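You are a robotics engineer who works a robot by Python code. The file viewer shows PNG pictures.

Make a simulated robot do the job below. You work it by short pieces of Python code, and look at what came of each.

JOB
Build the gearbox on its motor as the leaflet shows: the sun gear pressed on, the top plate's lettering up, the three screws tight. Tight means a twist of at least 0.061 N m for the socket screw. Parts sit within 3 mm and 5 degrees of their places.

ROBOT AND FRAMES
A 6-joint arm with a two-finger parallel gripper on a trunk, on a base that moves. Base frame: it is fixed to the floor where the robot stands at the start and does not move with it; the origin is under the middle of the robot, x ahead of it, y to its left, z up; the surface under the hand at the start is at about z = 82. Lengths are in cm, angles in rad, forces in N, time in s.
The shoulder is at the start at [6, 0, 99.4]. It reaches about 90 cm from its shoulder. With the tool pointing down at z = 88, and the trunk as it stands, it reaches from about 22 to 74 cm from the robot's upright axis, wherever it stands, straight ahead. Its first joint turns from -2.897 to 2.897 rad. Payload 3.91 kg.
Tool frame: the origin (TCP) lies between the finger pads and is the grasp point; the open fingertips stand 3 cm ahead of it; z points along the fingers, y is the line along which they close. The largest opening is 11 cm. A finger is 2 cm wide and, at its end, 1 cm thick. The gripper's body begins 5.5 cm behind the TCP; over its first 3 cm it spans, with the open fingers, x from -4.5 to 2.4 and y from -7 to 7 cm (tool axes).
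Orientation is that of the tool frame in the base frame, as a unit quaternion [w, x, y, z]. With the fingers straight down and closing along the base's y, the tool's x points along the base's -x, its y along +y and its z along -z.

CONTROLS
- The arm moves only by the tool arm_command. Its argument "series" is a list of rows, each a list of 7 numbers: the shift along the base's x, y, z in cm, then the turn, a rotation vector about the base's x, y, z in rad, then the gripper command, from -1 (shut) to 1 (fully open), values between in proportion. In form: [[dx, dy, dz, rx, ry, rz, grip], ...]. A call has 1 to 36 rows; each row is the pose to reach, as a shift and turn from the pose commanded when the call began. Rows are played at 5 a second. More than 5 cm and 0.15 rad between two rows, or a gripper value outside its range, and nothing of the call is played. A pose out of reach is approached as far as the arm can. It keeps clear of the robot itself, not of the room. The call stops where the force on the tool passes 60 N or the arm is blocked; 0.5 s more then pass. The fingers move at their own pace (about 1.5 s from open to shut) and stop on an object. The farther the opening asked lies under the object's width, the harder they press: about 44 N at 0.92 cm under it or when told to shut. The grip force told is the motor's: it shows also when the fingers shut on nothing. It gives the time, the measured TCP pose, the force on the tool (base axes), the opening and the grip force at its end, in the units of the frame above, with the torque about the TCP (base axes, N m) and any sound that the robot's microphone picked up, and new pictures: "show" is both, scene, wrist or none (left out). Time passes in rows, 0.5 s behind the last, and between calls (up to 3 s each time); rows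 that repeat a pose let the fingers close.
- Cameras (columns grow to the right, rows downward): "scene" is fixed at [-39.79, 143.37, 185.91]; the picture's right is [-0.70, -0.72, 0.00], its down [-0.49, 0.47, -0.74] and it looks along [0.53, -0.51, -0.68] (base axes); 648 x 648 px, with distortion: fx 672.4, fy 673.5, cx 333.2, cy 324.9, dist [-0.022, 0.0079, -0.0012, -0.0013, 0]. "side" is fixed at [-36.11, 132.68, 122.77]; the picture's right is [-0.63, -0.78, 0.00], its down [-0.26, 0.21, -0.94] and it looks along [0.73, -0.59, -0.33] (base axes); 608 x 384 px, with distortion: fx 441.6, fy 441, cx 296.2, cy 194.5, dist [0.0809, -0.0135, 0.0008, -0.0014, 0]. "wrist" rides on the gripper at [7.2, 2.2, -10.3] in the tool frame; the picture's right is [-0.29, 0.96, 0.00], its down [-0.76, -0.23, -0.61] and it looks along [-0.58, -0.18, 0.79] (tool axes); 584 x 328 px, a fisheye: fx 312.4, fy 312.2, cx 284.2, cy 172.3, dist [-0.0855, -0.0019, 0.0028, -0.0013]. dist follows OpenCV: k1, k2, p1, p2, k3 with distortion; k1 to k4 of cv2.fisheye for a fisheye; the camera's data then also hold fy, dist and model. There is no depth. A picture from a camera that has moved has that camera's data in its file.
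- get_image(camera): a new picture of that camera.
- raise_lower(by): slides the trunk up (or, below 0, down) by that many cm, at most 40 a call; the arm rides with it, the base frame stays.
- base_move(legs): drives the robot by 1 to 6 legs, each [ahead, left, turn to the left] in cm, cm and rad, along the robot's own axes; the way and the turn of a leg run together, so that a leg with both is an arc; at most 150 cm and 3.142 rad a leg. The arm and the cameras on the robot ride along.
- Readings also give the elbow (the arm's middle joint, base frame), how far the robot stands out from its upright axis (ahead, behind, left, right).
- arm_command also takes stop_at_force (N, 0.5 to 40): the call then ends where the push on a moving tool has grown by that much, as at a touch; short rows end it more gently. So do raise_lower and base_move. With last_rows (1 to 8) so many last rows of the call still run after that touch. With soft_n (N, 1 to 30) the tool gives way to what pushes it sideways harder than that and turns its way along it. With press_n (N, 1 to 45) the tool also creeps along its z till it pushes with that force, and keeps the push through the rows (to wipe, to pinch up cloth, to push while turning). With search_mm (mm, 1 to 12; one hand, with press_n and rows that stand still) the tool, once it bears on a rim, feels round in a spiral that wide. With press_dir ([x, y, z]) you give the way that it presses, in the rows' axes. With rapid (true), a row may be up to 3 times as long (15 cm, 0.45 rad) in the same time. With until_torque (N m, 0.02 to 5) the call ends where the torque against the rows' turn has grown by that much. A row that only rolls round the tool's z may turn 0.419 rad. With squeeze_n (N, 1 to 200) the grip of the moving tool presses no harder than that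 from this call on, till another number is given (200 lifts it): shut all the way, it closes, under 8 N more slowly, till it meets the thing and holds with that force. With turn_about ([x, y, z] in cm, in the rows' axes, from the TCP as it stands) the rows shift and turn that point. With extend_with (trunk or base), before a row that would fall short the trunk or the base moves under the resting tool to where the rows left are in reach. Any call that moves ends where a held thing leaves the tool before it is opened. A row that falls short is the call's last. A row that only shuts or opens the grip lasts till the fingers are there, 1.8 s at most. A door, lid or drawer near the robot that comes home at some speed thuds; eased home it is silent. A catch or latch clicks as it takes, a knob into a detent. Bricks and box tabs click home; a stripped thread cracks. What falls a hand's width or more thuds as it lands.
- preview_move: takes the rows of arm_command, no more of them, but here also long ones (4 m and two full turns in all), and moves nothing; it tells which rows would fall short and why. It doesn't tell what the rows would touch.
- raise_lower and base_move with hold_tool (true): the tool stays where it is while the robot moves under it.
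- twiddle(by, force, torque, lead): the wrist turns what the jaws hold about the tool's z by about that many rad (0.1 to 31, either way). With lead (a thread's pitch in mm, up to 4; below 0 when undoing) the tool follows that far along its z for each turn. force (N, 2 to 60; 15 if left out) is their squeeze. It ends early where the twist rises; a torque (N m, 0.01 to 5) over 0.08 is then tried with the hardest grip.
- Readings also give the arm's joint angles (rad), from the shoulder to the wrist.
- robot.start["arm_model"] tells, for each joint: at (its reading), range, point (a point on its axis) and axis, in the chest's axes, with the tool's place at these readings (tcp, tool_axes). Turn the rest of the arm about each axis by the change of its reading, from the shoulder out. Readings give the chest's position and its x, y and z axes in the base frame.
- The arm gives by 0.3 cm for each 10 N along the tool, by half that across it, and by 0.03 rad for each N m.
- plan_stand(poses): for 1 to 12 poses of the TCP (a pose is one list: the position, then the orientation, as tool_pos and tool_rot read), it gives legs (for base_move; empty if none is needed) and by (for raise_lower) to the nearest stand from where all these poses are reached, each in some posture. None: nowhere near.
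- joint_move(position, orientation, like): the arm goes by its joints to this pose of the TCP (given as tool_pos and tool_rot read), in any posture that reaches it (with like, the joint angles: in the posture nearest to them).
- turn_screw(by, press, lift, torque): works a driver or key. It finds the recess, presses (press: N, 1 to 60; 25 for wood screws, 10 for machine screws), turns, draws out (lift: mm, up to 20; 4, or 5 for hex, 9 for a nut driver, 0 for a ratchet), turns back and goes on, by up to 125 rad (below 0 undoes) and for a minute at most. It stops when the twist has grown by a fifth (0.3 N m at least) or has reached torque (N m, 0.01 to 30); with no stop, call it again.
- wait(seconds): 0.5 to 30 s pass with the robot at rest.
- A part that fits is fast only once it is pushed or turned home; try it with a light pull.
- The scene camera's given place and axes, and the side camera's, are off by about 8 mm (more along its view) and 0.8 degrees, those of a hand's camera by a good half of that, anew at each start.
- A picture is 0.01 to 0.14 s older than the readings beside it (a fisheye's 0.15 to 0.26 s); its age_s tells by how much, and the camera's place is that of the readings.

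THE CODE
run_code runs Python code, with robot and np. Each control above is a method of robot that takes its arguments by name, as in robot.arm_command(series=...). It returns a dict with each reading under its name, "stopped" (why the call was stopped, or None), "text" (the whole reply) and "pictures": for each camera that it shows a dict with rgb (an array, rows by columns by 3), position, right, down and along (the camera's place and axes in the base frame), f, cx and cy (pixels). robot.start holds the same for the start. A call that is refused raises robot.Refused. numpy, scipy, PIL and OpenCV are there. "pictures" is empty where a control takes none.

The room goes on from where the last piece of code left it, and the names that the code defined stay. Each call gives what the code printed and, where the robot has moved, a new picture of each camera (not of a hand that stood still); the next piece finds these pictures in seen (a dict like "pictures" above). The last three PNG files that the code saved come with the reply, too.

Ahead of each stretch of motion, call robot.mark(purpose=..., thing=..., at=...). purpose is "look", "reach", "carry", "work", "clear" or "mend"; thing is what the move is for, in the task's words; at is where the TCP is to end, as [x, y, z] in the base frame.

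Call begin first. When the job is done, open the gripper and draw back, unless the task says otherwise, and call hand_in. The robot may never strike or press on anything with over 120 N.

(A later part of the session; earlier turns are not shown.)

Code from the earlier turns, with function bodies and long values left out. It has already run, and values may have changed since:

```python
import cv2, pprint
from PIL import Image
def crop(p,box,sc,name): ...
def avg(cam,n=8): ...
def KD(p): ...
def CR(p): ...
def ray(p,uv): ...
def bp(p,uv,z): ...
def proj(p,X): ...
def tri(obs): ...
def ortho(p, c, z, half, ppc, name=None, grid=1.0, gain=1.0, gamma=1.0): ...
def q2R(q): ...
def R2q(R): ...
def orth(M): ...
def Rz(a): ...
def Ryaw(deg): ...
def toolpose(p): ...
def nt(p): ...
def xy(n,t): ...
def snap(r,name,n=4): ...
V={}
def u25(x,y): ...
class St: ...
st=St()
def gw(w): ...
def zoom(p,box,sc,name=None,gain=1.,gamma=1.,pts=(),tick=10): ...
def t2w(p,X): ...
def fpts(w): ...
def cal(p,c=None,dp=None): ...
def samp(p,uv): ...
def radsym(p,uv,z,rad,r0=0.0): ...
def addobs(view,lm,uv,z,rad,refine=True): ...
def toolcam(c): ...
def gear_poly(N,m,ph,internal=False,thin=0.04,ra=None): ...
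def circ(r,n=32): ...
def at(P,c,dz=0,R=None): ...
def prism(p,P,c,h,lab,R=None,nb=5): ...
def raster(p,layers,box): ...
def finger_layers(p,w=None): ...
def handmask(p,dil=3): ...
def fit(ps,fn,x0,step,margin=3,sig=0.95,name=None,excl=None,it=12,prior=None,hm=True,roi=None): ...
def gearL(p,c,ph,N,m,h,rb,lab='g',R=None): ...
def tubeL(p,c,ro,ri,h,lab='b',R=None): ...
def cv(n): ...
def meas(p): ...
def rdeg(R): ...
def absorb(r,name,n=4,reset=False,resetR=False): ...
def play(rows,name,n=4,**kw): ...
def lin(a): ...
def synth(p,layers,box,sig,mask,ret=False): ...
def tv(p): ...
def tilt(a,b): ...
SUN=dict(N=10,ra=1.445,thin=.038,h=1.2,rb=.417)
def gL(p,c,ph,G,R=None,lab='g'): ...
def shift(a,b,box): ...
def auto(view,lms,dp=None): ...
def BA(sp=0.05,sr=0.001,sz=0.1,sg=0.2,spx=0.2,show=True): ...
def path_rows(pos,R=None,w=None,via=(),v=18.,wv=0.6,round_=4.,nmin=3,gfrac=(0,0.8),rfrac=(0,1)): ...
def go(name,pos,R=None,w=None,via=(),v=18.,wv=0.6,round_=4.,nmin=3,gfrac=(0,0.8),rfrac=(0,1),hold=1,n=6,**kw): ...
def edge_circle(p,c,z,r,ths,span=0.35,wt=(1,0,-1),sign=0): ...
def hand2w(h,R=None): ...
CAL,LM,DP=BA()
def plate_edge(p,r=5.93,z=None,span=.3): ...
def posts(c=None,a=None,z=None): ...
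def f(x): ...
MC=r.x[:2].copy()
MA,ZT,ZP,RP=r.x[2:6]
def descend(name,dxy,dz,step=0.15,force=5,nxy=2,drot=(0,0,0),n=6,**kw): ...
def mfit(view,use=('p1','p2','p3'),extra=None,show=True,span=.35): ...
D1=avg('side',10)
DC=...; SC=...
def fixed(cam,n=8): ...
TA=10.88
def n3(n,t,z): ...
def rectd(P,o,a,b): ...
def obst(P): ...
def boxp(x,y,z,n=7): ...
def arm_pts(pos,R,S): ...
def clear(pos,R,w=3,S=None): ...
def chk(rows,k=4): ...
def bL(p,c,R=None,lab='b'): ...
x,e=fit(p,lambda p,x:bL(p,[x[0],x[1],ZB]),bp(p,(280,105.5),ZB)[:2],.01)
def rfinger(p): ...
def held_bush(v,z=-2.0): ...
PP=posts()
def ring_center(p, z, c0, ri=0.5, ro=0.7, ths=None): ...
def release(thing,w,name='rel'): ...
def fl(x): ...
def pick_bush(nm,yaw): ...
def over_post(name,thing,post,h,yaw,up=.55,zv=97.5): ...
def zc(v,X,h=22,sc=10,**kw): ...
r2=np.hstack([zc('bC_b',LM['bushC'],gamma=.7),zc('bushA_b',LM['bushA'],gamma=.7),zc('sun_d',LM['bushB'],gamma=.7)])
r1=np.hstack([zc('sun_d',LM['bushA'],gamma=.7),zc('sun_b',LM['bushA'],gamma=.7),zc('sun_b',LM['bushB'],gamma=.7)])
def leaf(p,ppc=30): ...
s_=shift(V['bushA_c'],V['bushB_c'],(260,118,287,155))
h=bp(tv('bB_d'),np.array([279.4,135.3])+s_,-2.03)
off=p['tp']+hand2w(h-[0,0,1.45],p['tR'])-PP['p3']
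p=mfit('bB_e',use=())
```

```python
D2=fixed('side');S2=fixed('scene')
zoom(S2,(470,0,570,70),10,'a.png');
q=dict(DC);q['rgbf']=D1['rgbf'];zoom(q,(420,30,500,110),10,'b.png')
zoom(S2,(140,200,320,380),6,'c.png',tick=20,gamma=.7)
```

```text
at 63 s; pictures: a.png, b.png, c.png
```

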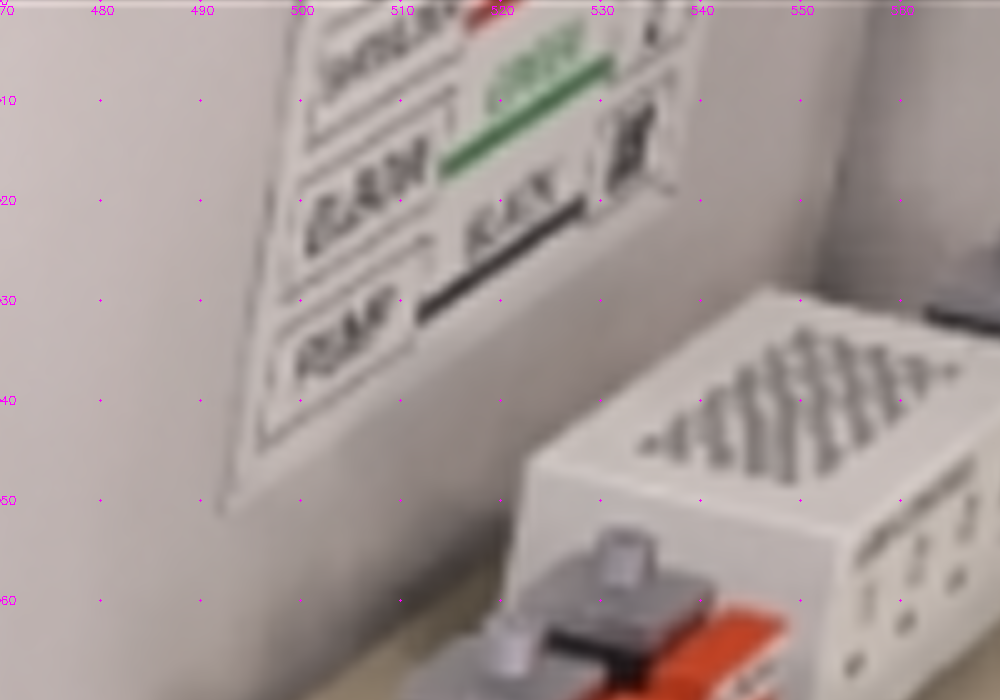

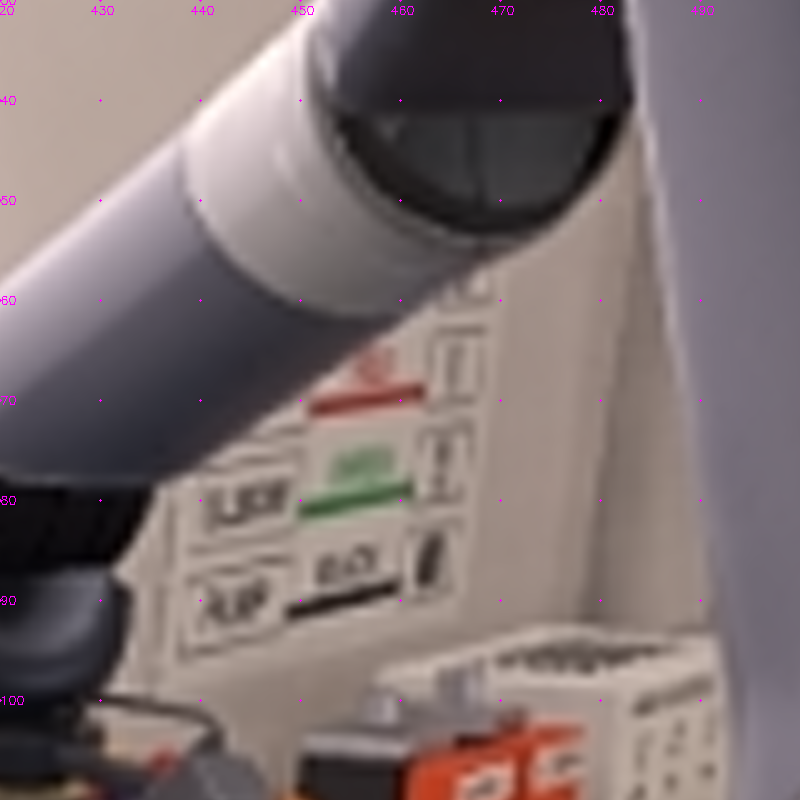

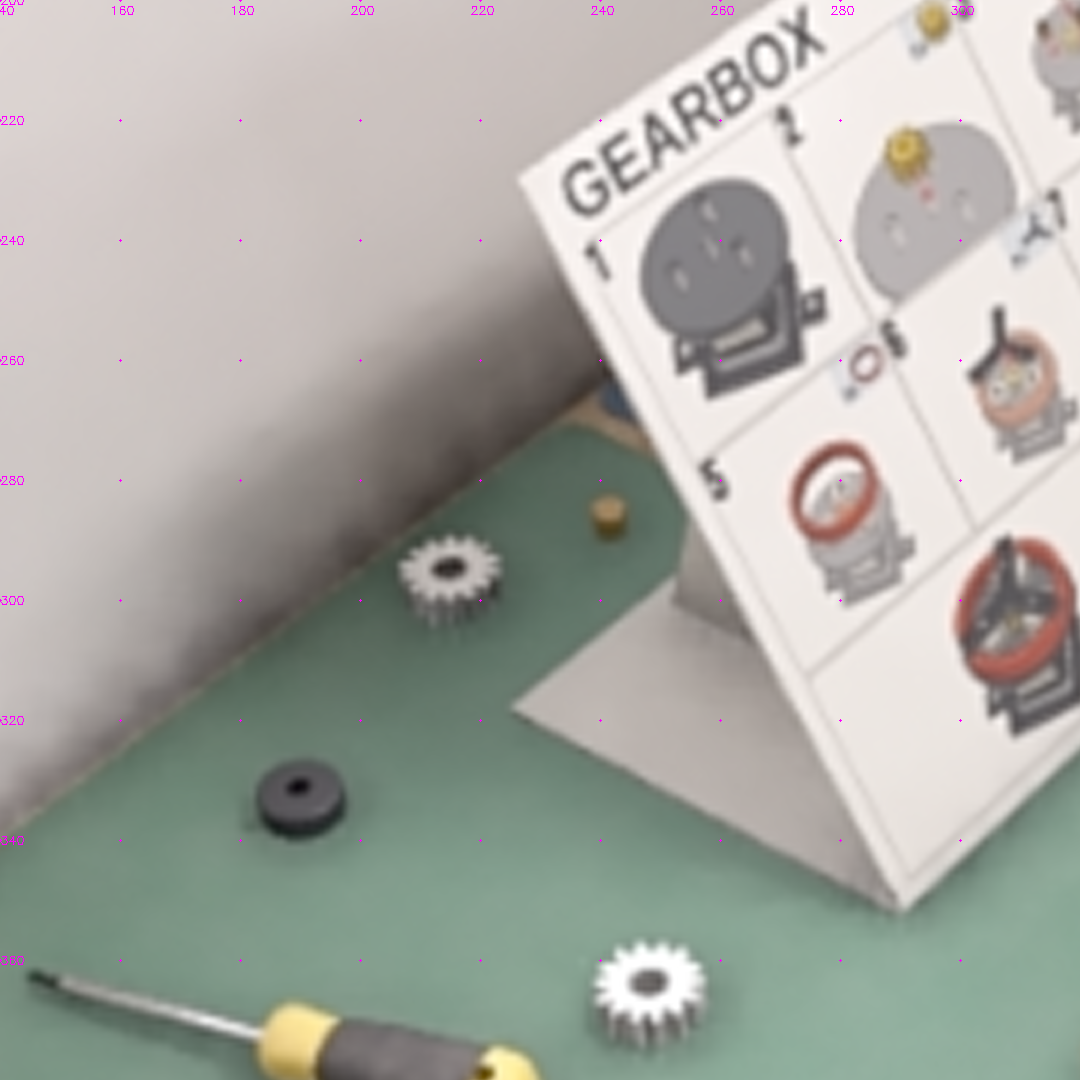

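```python
for a,b in[((511.6,32),(448.6,91.5)),((528.4,20.3),(460,88.5)),((514,17.3),(449.8,81.3)),((531.3,6.3),(461.2,78.9))]:
    X,e=tri([(SC,a),(DC,b)]);print(X,nt(X),e)
for u in[(145,336),(200,293),(235,267)]: print('back edge',nt(bp(SC,u,82.0)))
for nm,u,z in[('black',(189.7,331),83.5),('tip',(145,362.5),82.5),('handle',(223,383),83.6),('strut',(252,300.5),82.2)]: print(nm,nt(bp(SC,u,z)))
PL=dict(N=14,ra=1.955,thin=.035,h=1.3,rb=.76);ZG=83.42
def fitF(ps,fn,x0,step,**kw):
    # same fit for the fixed cameras: shift the principal point so that the patch lies in the first 584 x 328 pixels
    qs=[]
    for p in ps:
        u=proj(p,np.vstack([l[1] for l in fn(p,np.array(x0,float))])).mean(0);ox=int(max(0,u[0]-200));oy=int(max(0,u[1]-160))
        q=dict(p);q['cx']=p['cx']-ox;q['cy']=p['cy']-oy;q['rgbf']=p['rgbf'][oy:,ox:];qs.append(q)
    return fit(qs,fn,x0,step,hm=False,**kw)
PLN={}
for nm,u in(('pl1',(248,363.5)),('pl2',(244.5,516.5)),('pl3',(214.7,294.6))):
    best=min((fitF([S2],lambda p,x:gL(p,[x[0],x[1],ZG],x[2],PL),[*bp(SC,u,ZG)[:2],np.radians(a)],.02,sig=.7) for a in(0,6,12,18)),key=lambda r:r[1])
    PLN[nm]=best[0];print(nm,best[0][:2],nt(best[0]),np.degrees(best[0][2])%(360/14),best[1])
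print(fit(cv('stand1'),lambda p,x:gL(p,[x[0],x[1],ZG],x[2],PL),PLN['pl1'],.02))
```

```text
[107.324 -91.716  93.939] [  88.623 -109.904] [array([0.1, 0. ]), array([-0.1,  0. ])]
[ 110.208 -107.276   94.16 ] [  88.596 -125.73 ] [array([0.1, 0. ]), array([-0.1,  0. ])]
[107.403 -91.789  99.391] [  88.688 -109.991] [array([0.2, 0. ]), array([-0.1,  0. ])]
[ 110.192 -107.342   99.514] [  88.567 -125.793] [array([-0., -0.]), array([ 0., -0.])]
back edge [86.001 84.421]
back edge [86.595 66.213]
back edge [86.644 53.602]
black [77.703 78.333]
tip [79.296 90.427]
handle [60.852 85.617]
strut [74.42  61.102]
pl1 [45.052 88.018] [60.482 78.232] 22.69252843546709 10.285235189819641
pl2 [ 16.505 111.299] [ 36.703 106.37 ] 7.654622175218694 10.532771402107754
pl3 [68.477 79.636] [81.966 65.682] 14.616446168121506 8.59861934050088
(array([45.001, 88.183, -0.05 ]), np.float64(5.7383395317313))
at 63 s; pictures: none, as the robot has not moved
```

```python
NWALL=86.8;PITCH=360/14
def near(a,ref,per): return a+per*np.round((ref-a)/per)
release('bush',2.1,'bB_f')
b=np.array([45.0,88.1]);Rg=Ryaw(-2.9)
robot.mark(purpose='reach',thing='planet gear',at=fl([*b,85.45]))
kw=dict(w=5.6,via=[[*st.p[:2],98.5],n3(56,76,97)],round_=6,v=20,rfrac=(.1,.85),gfrac=(.15,.7))
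assert chk(path_rows([*b,88.3],Rg,**kw))>1
go('p1_a',[*b,88.3],Rg,n=8,**kw);p=cv('p1_a')
x,e=fit(p,lambda p,x:prism(p,gear_poly(14,.25,x[2],thin=x[5],ra=x[3]),[x[0],x[1],ZG],1.3,'g')+[('gh',at(circ(x[4]),[x[0],x[1],ZG]))],[*b,np.radians(-2.9),1.955,.76,.035],.012,it=24,name='b.png');print(x,np.degrees(x[2]),e)
crop(p,(0,0,584,328),2.5,'a.png')
```

```text
bB_f t 63.5 tcp [38.697 28.818 92.309] rot [  0.061   0.088 -39.029] miss [-0.009  0.005  0.003] [0.051 0.083 0.093] 
    w 2.06 gf 0.0 F [0.6, -0.6, 0.4] M [0.02, 0.0, -0.01] stop None {'mean force': [-0.29, 0.05, 0.36]}
[('hand-G', 0.6), ('finger-G', 3.3), ('neck-G', 5.9), ('wrist-G', 6.7)]
Traceback (most recent call last):
  File "code37", line 8, in <module>
    assert chk(path_rows([*b,88.3],Rg,**kw))>1
           ^^^^^^^^^^^^^^^^^^^^^^^^^^^^^^^^^^^
AssertionError
at 64 s; pictures: scene, wrist, side
```

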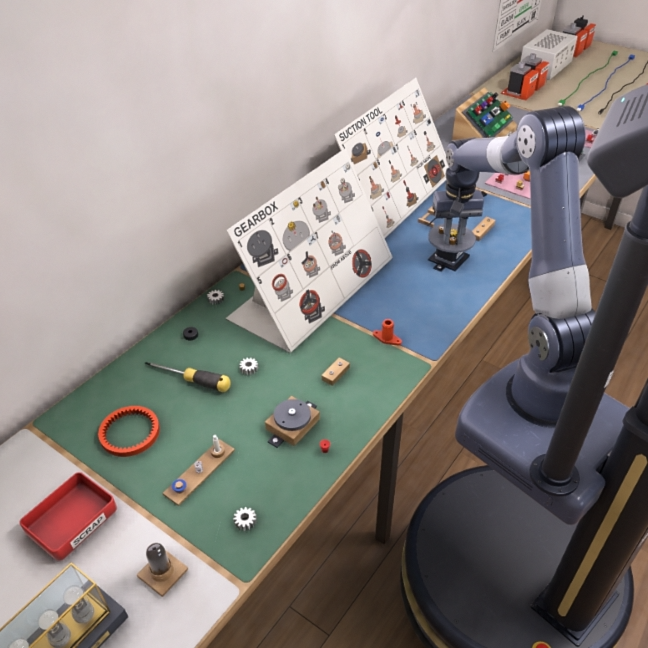

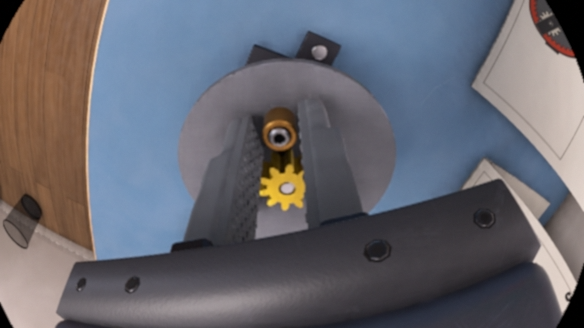

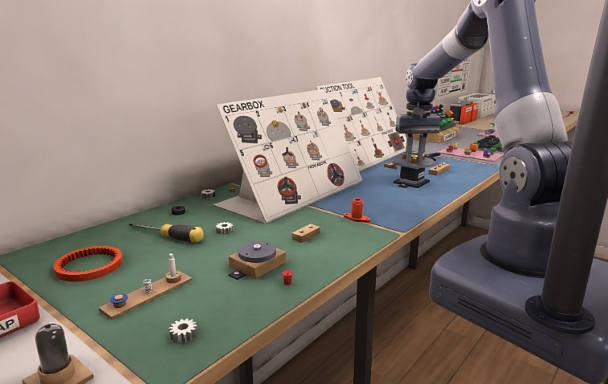

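```python
kw=dict(w=5.6,via=[[*st.p[:2],98.5],n3(55,78,97)],round_=6,v=20,rfrac=(.1,.85),gfrac=(.15,.7))
res={}
for yaw in(22.8,48.5):
    c=clear([*b,85.45],Ryaw(yaw),5);res[yaw]=min(chk(path_rows([*b,88.3],Ryaw(yaw),**kw)),min(c.values()));print(yaw,res[yaw])
yaw=22.8 if res[22.8]>1.6 else 48.5;Rg=Ryaw(yaw);assert res[yaw]>1.5
go('p1_a',[*b,88.3],Rg,n=8,**kw);p=cv('p1_a')
x,e=fit(p,lambda p,x:prism(p,gear_poly(14,.25,x[2],thin=x[5],ra=x[3]),[x[0],x[1],ZG],1.3,'g')+[('gh',at(circ(x[4]),[x[0],x[1],ZG]))],[*b,np.radians(yaw),1.955,.76,.035],.012,it=24,name='b.png');print(x,np.degrees(x[2]),e)
crop(p,(0,0,584,328),2.5,'a.png')
```

```text
[('hand-G', 1.8), ('finger-G', 3.6), ('neck-G', 5.9), ('wrist-G', 6.7)]
22.8 1.409159775312518
[('hand-G', 1.5), ('finger-G', 4.0), ('neck-G', 5.9), ('wrist-G', 6.7)]
48.5 1.5069316669375143
p1_a t 68.6 tcp [44.977 88.08  88.304] rot [ 0.091 -0.045 48.453] miss [-0.044 -0.037  0.008] [ 0.235 -0.009 -0.113] 
    w 5.46 gf 0.0 F [0.9, -0.5, -0.1] M [-0.01, 0.0, -0.01] stop None {}
[45.087 87.938  0.845  1.964  0.778  0.022] 48.42451324196735 5.856727713094083
at 69 s; pictures: scene, wrist, side, b.png, a.png
```

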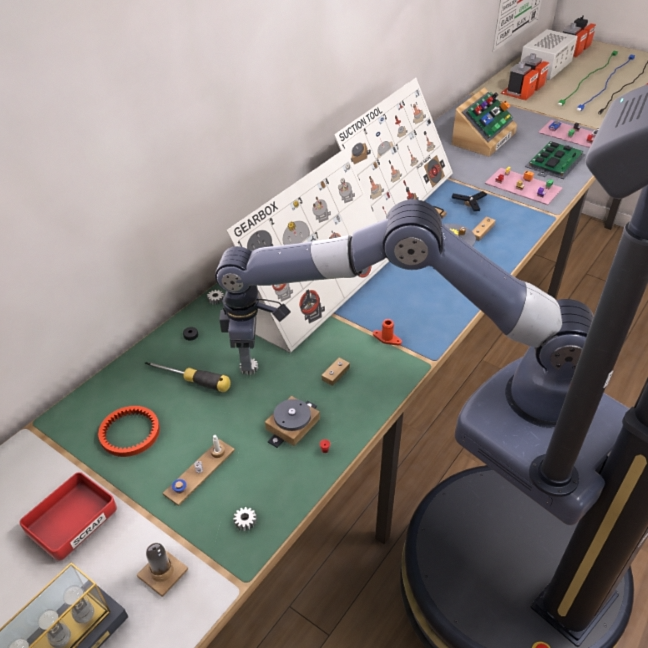

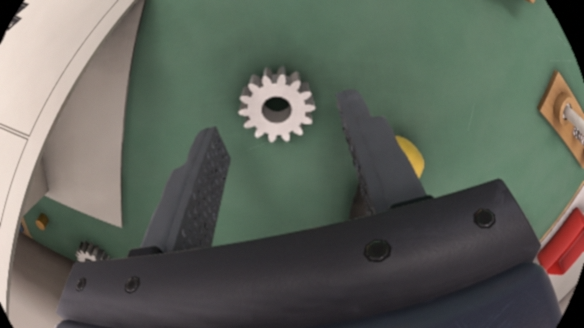

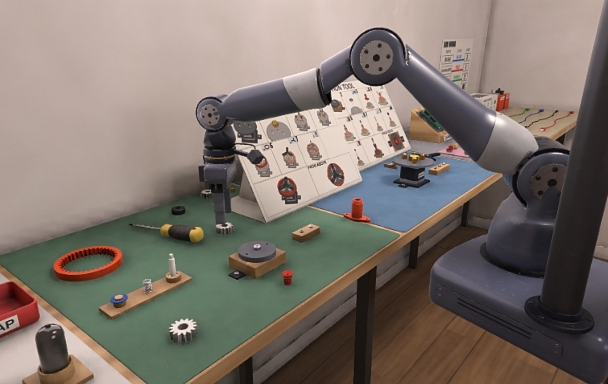

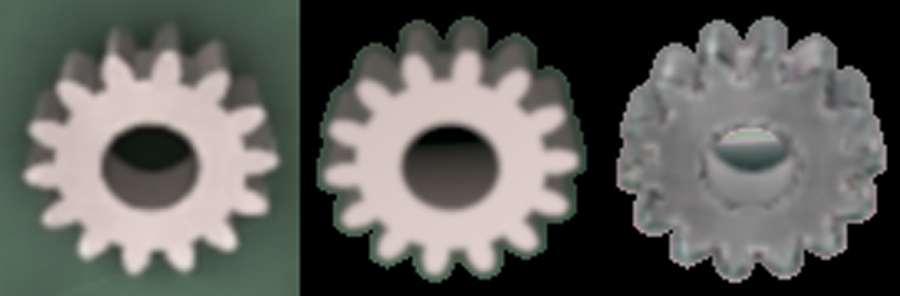

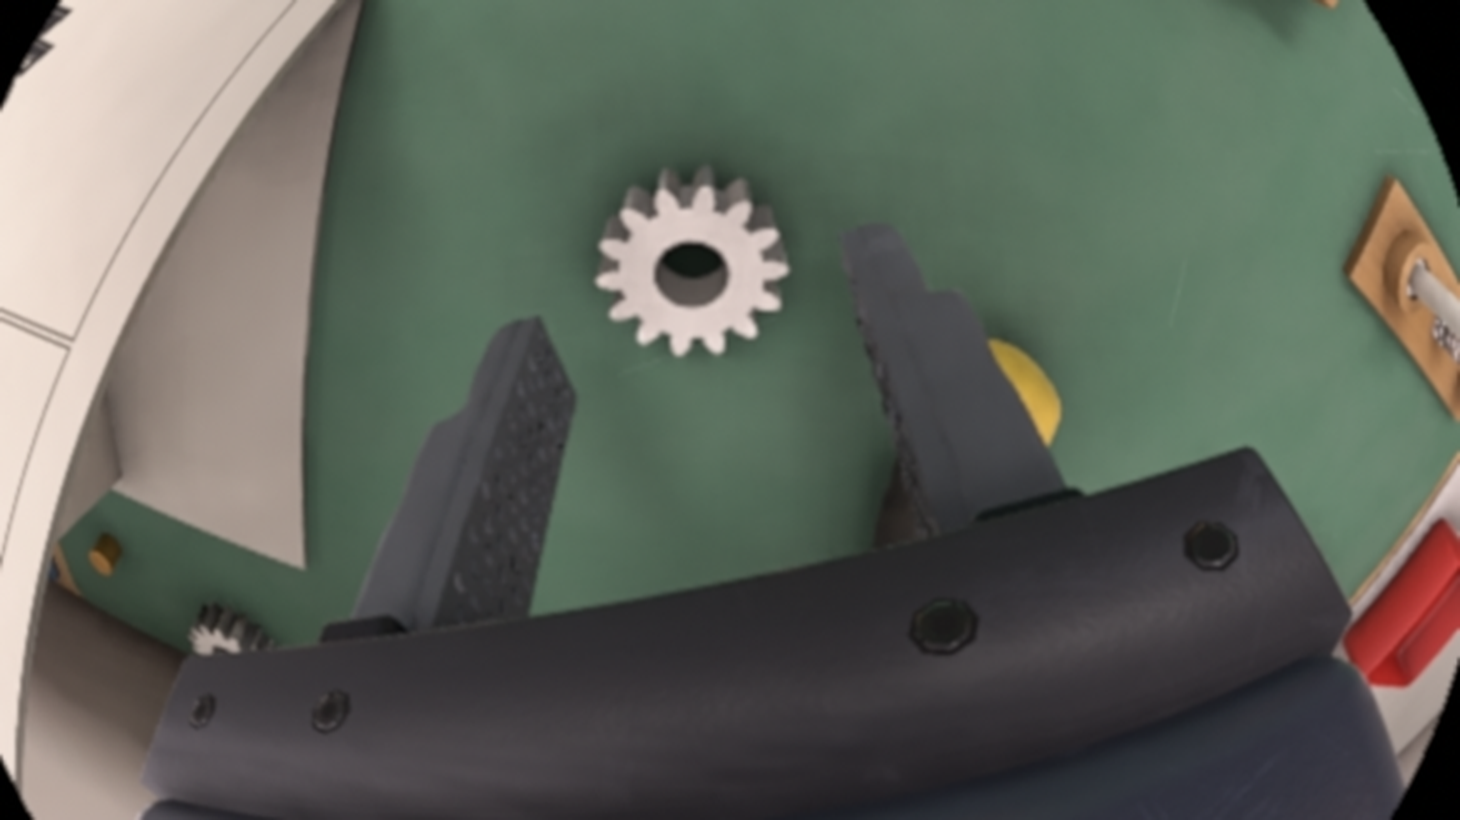

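```python
PL.update(ra=1.96,rb=.775,thin=.025)
def grip_planet(nm,x,p):
    dyaw=np.degrees(x[2])-rdeg(p['tR'])[2];dyaw=near(dyaw,0,PITCH)
    tgt=np.r_[x[:2]+(st.p-p['tp'])[:2],85.45];Rg=Ryaw(rdeg(st.R)[2]+dyaw)
    assert np.linalg.norm(tgt[:2]-st.p[:2])<.6 and abs(dyaw)<5 and chk(path_rows(tgt,Rg))>1
    go(nm+'_b',tgt,Rg,w=4.8,v=6,hold=0,n=1)
    p=play([[0,0,0,0,0,0,-1]]*2,nm+'_c',n=8,squeeze_n=25);assert 3.5<p['r']['width']<4
    return held_gear(nm+'_c')
def held_gear(v,R0=np.eye(3),x0=(0,0.03,-2.05,0)):
    x,e=fit(tv(v),lambda p,x:gL(p,x[:3],x[3],PL,R0),x0,[.01,.01,.02,.008],it=24)
    x2,e2=fit(tv(v),lambda p,x:gL(p,x[:3],x[3],PL,tilt(x[4],x[5])@R0),[*x,0,0],[.01,.01,.02,.008,.012,.012],it=16,name='b.png')
    print('held',x,e,x2,e2);return x
hg=grip_planet('p1',x,p);print('z from mat',ZG-V['p1_c']['tp'][2])
SPH=11.25
def mesh_phase(post):
    th=np.degrees(np.arctan2(*(PP[post][:2]-MC)[::-1]));ds=near(SPH-th,0,36);return (th-ds*10/14+PITCH/2)%PITCH
yaw=near(mesh_phase('p1')-np.degrees(hg[3]),20,PITCH);print(yaw)
Rg=Ryaw(yaw);tgt=PP['p1']+[0,0,.4]-hand2w(hg[:3]-[0,0,1.33],Rg)
kw=dict(via=[st.p+[0,0,3],n3(55,78,97.5),[*tgt[:2],98]],round_=6,v=20,rfrac=(.25,.85))
assert chk(path_rows(tgt,Rg,**kw))>1
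robot.mark(purpose='carry',thing='planet gear',at=fl([*tgt[:2],92.2]))
p=go('p1_d',tgt,Rg,n=8,**kw)
zoom(p,(130,0,430,220),4.5,'a.png',tick=20,pts=proj(cal(p),list(PP.values())))
```

```text
[('hand-G', 1.4), ('finger-G', 4.1), ('neck-G', 5.1), ('wrist-G', 5.5)]
p1_b t 70.0 tcp [45.052 87.97  85.401] rot [ 0.05   0.017 48.465] miss [-0.093  0.051 -0.104] [0.091 0.084 0.03 ] 
    w 4.9 gf 0.1 F [-0.6, 0.1, 0.6] M [-0.01, 0.02, -0.02] stop None {}
p1_c t 71.6 tcp [45.043 87.973 85.392] rot [ 0.059 -0.008 48.47 ] miss [-0.068  0.033 -0.072] [0.098 0.006 0.029] 
    w 3.71 gf 26.1 F [0.0, -0.8, -1.0] M [-0.02, -0.03, -0.02] stop None {'mean force': [-0.09, 0.17, -0.25]}
held [ 0.04   0.025 -1.997 -0.002] 12.26449144863645 [ 0.062  0.017 -2.038 -0.001  0.003 -0.012] 12.186004447147083
z from mat -1.972331811510557
23.608769058850218
[('hand-G', 1.4), ('neck-G', 5.4), ('wrist-G', 6.0), ('finger-G', 6.2)]
p1_d t 77.1 tcp [43.396 27.193 94.244] rot [ 0.054  0.019 23.633] miss [ 0.014  0.021 -0.01 ] [0.117 0.07  0.057] 
    w 3.71 gf 26.3 F [0.6, 0.8, 0.1] M [0.03, 0.01, 0.0] stop None {}
at 77 s; pictures: scene, wrist, side, b.png, a.png
```

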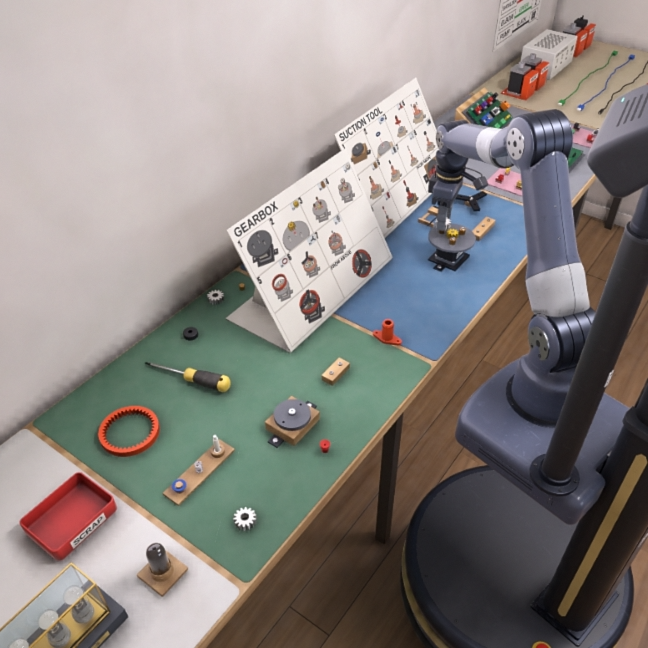

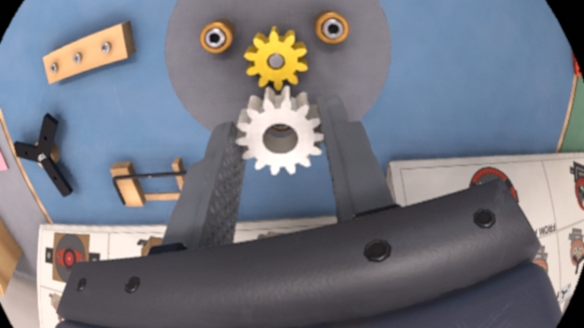

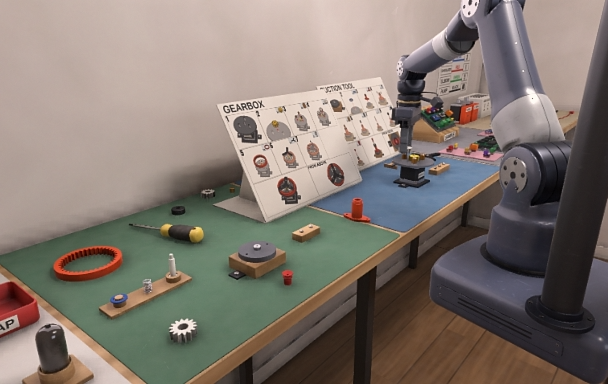

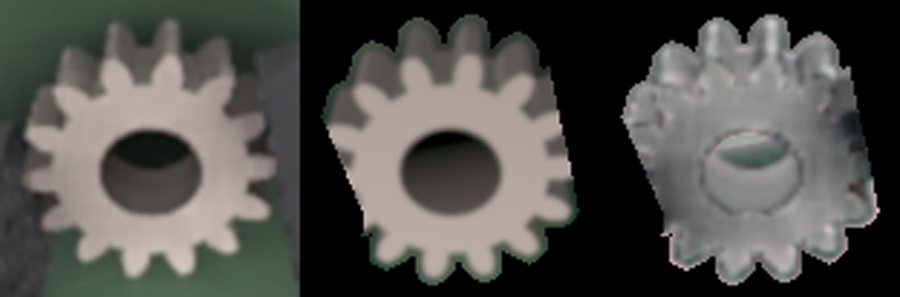

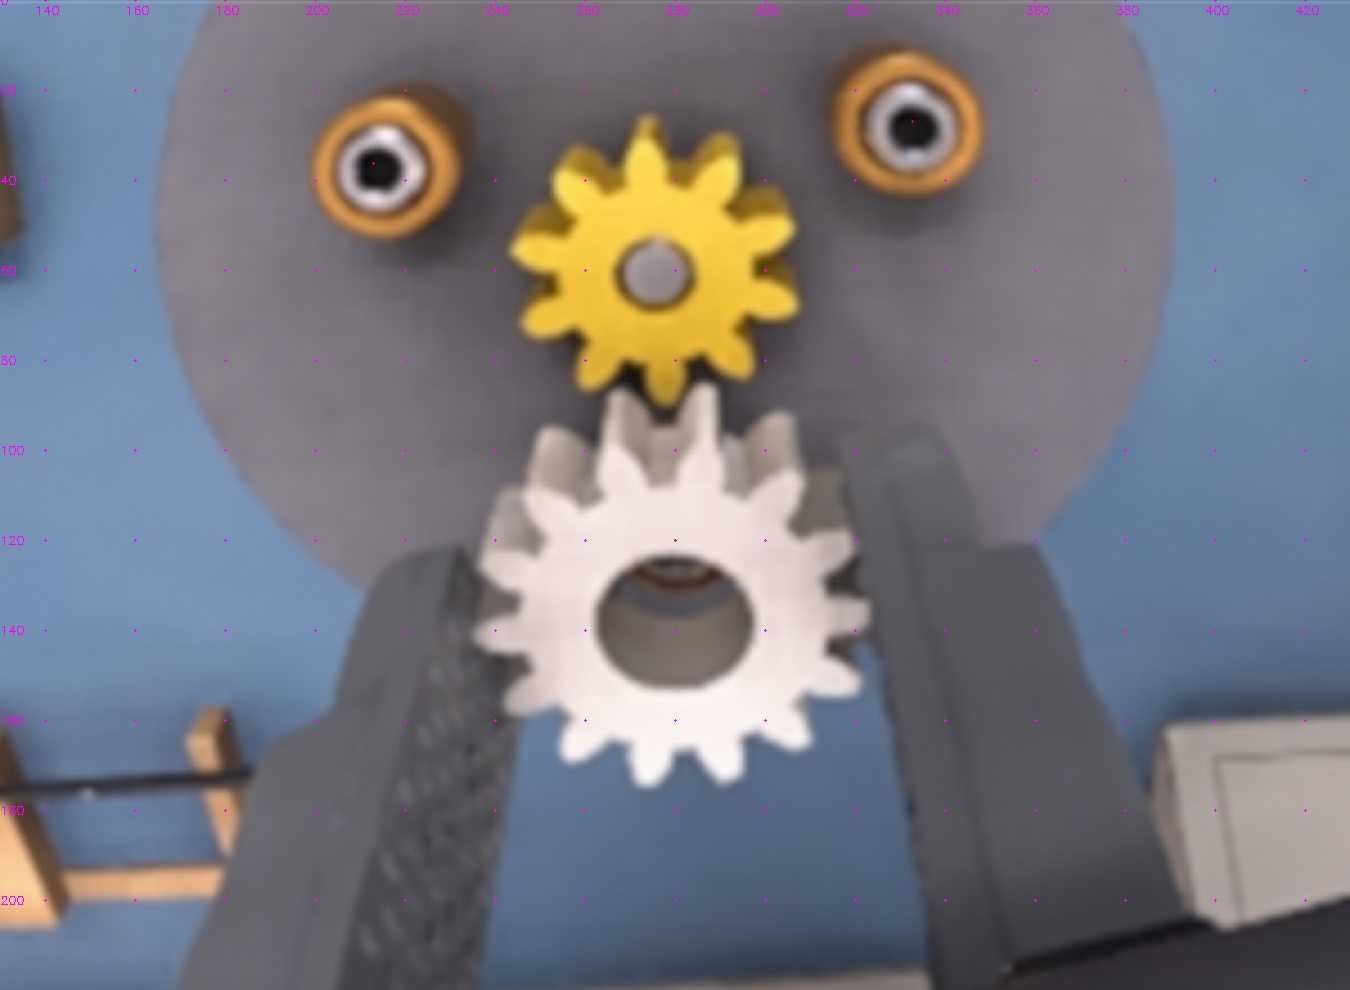

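```python
p=mfit('p1_d',use=('p2','p3'))
def sunL(p,c,ph): return gL(p,c,ph,SUN)+[('sh',at(circ(.33),c))]
xs,e=fit(p,lambda p,x:sunL(p,x[:3],x[3]),[*MC,90.15,.195],[.01,.01,.02,.01],it=20,excl=lambda p:gL(p,p['tp']+hand2w(hg[:3],p['tR']),np.radians(23.5),PL));print('sun',xs,np.degrees(xs[3]),e)
hg2=held_gear('p1_d')
h=np.array([.035,.027,-1.985]);off=p['tp']+hand2w(h-[0,0,1.33],p['tR'])-PP['p1'];print(off)
assert np.abs(off[:2]).max()<.2
p=descend('p1_e',-off[:2],-(off[2]+ZT-ZP+.25),step=.18,force=4)
p=mfit('p1_e',use=('p2','p3'));zoom(p,(130,0,430,220),4,'a.png',tick=20,pts=proj(p,list(PP.values())))
print(p['tp']+hand2w(h,p['tR'])-PP['p1'])
```

```text
p1_d mfit [-0.08  -0.038  0.053] [-0.015  0.054  0.   ] n 46 rms 0.10202332123197633 [-0.06   0.053  0.235  0.015] tcp [43.317 27.154 94.297]
sun [40.493 26.655 90.183  0.2  ] 11.454184387757365 7.675228105735439
held [ 0.066  0.021 -2.049 -0.004] 14.438785564483245 [ 0.036  0.028 -1.998 -0.002  0.005 -0.008] 14.361420120034131
[-0.083 -0.028  0.461]
p1_e t 80.5 tcp [43.484 27.204 92.166] rot [ 0.017  0.018 23.658] miss [ 0.008 -0.012  0.354] [-0.016  0.022  0.096] 
    w 3.71 gf 26.0 F [0.5, -1.6, -0.7] M [-0.07, -0.05, 0.03] stop stopped in row 14: the force on the tool changed by as much as was asked; the commanded pose now lies on the row's line, as far along as the tool got {'stopped in row 14': "the force on the tool changed by as much as was asked; the commanded pose now lies on the row's line, as far along as the tool got"}
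p1_e mfit [-0.062  0.054  0.034] [ 0.054  0.018 -0.071] n 57 rms 0.13005116618036341 [-0.115 -0.049  0.543  0.098] tcp [43.423 27.258 92.2  ]
[ 0.026  0.076 -0.306]
at 80 s; pictures: scene, wrist, side, b.png, a.png
```

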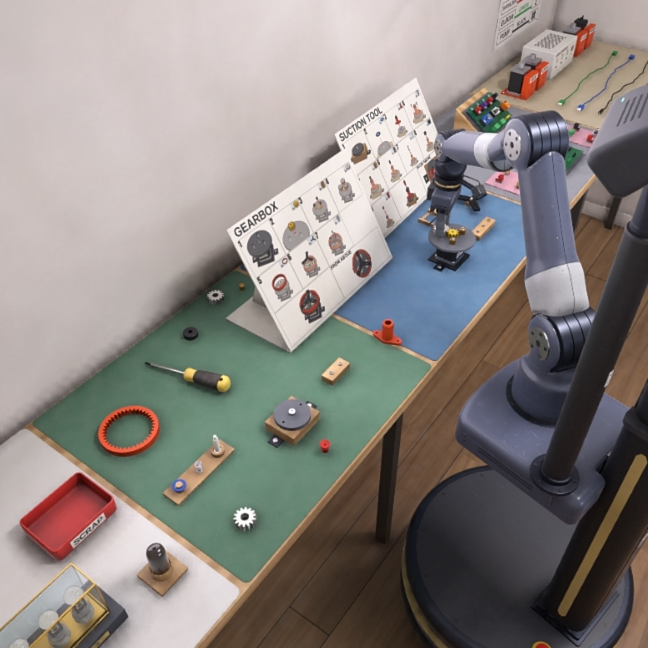

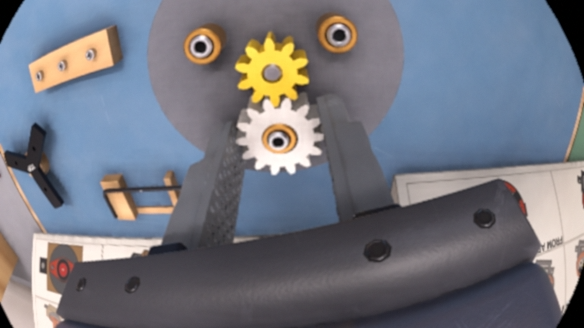

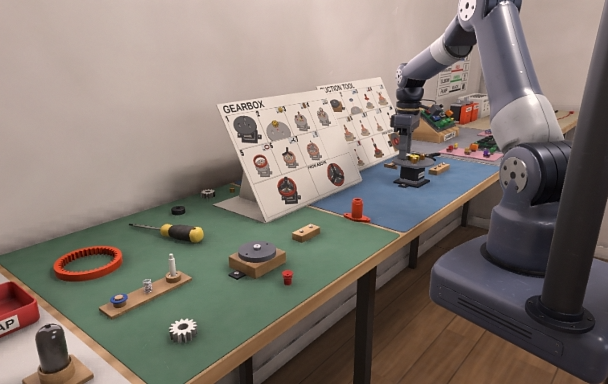

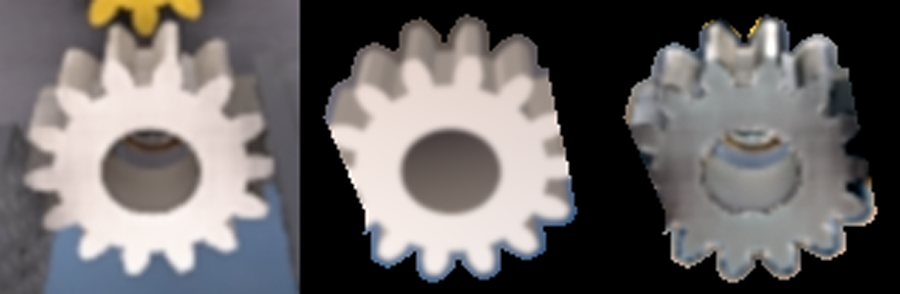

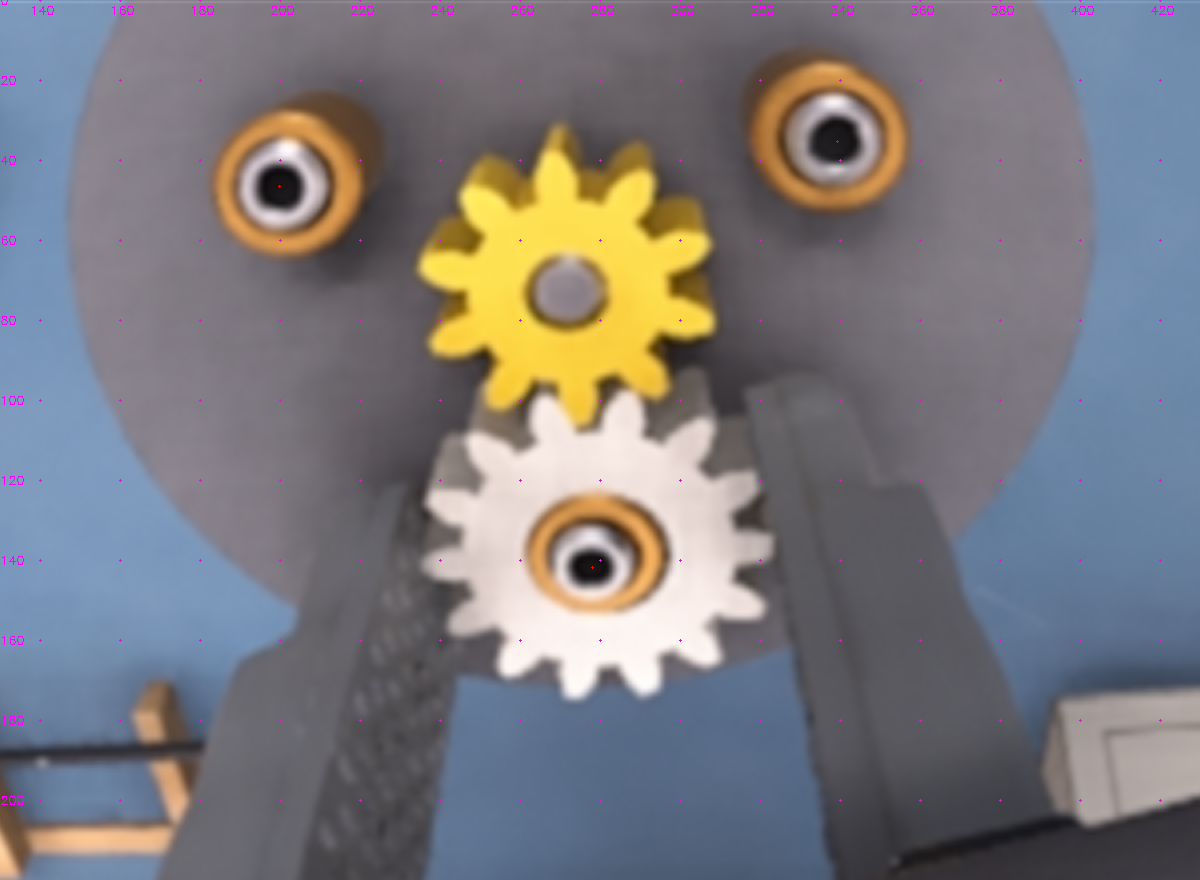

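```python
def asmL(p,xs,pls,z=90.17):
    L=[];T=[]
    items=[('S',gear_poly(10,.25,xs[2],thin=SUN['thin'],ra=SUN['ra']),xs[:2],SUN['rb'])]+[('P%d'%i,gear_poly(14,.25,x[2],thin=PL['thin'],ra=PL['ra']),x[:2],PL['rb']) for i,x in enumerate(pls)]
    for lab,P,c,rb in sorted(items,key=lambda it:-np.linalg.norm(it[2]-p['position'][:2])):
        l=prism(p,P,[*c,z],1.3,lab);L+=l[:-1];T+=[l[-1],(lab+'h',at(circ(rb),[*c,z]))]
    return L+T
def hubs(p): return [('x',at(circ(.72),[*PP[k][:2],z])) for k in PP for z in(90.25,90.35)]+[('x',at(circ(.3),[*MC,90.2]))]
def asmfit(p,ks,name=None,ph0=None,excl=None):
    x0=np.r_[np.radians(SPH),np.ravel([[*PP[k][:2],np.radians(mesh_phase(k) if ph0 is None else ph0[k])] for k in ks])]
    x,e=fit(p,lambda p,x:asmL(p,np.r_[MC+[.015,0],x[0]],x[1:].reshape(-1,3)),x0,.012,it=24,excl=lambda p:hubs(p)+(excl(p) if excl else []),name=name)
    print('sun ph',np.degrees(x[0]),e)
    for k,y in zip(ks,x[1:].reshape(-1,3)): print('  ',k,'off',y[:2]-PP[k][:2],'ph',np.degrees(y[2]))
    return x
asmfit(p,['p1'])
play([[-.01,-.04,0,0,0,0,-1],[-.02,-.08,0,0,0,0,-1],[-.02,-.08,0,0,0,0,-1]],'p1_f',n=1)
release('planet gear',4.5,'p1_g');p=mfit('p1_g',use=('p2','p3'));asmfit(p,['p1'],'c.png')
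b=PLN['pl2'][:2];yaw=near(np.degrees(PLN['pl2'][2]),60,PITCH);Rg=Ryaw(yaw)
robot.mark(purpose='reach',thing='planet gear',at=fl([*b,85.45]))
kw=dict(w=5.6,via=[[*st.p[:2],98.5],n3(37,101,97)],round_=6,v=22,rfrac=(.1,.85),gfrac=(.15,.7))
assert chk(path_rows([*b,88.3],Rg,**kw))>1.5
go('p2_a',[*b,88.3],Rg,n=8,**kw);p=cv('p2_a')
x,e=fit(p,lambda p,x:gL(p,[x[0],x[1],ZG],x[2],PL),[*b,np.radians(yaw)],.015,it=24,name='b.png');print(x,np.degrees(x[2]),e)
crop(p,(0,0,584,328),2.5,'a.png')
```

```text
sun ph 11.374000631515802 11.576664541968377
   p1 off [0.052 0.077] ph 23.479613102250145
p1_f t 81.2 tcp [43.481 27.146 92.159] rot [ 0.053  0.018 23.638] miss [ 0.025  0.034 -0.01 ] [0.075 0.032 0.01 ] 
    w 3.71 gf 26.2 F [0.1, 0.4, 1.3] M [-0.02, -0.01, 0.03] stop None {}
p1_g t 82.0 tcp [43.381 27.171 92.181] rot [ 0.061  0.08  23.631] miss [-0.179  0.056  0.038] [ 0.034  0.166 -0.012] 
    w 4.53 gf 0.1 F [-0.7, 0.2, 0.1] M [-0.02, -0.01, -0.03] stop None {'mean force': [-0.11, 0.29, 0.41]}
p1_g mfit [-0.031  0.028  0.044] [ 0.053 -0.02  -0.031] n 58 rms 0.1695843290827586 [-0.123 -0.03   0.174  0.02 ] tcp [43.351 27.199 92.225]
sun ph 11.30383311695023 7.953649161543625
   p1 off [0.046 0.036] ph 23.51896137514195
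[('reach', 4.1), ('hand-motor', 8.5), ('hand-table', 11.7), ('neck-motor', 11.8)]
p2_a t 88.3 tcp [ 16.495 111.259  88.31 ] rot [-0.116 -0.04  58.99 ] miss [-0.021 -0.084  0.02 ] [-0.185 -0.211 -0.223] 
    w 5.45 gf 0.1 F [0.1, 0.2, -0.4] M [0.01, 0.02, 0.02] stop None {}
[ 16.472 111.327   1.034] 59.22131541586637 6.85113426253785
at 88 s; pictures: scene, wrist, side, c.png, b.png, a.png
```

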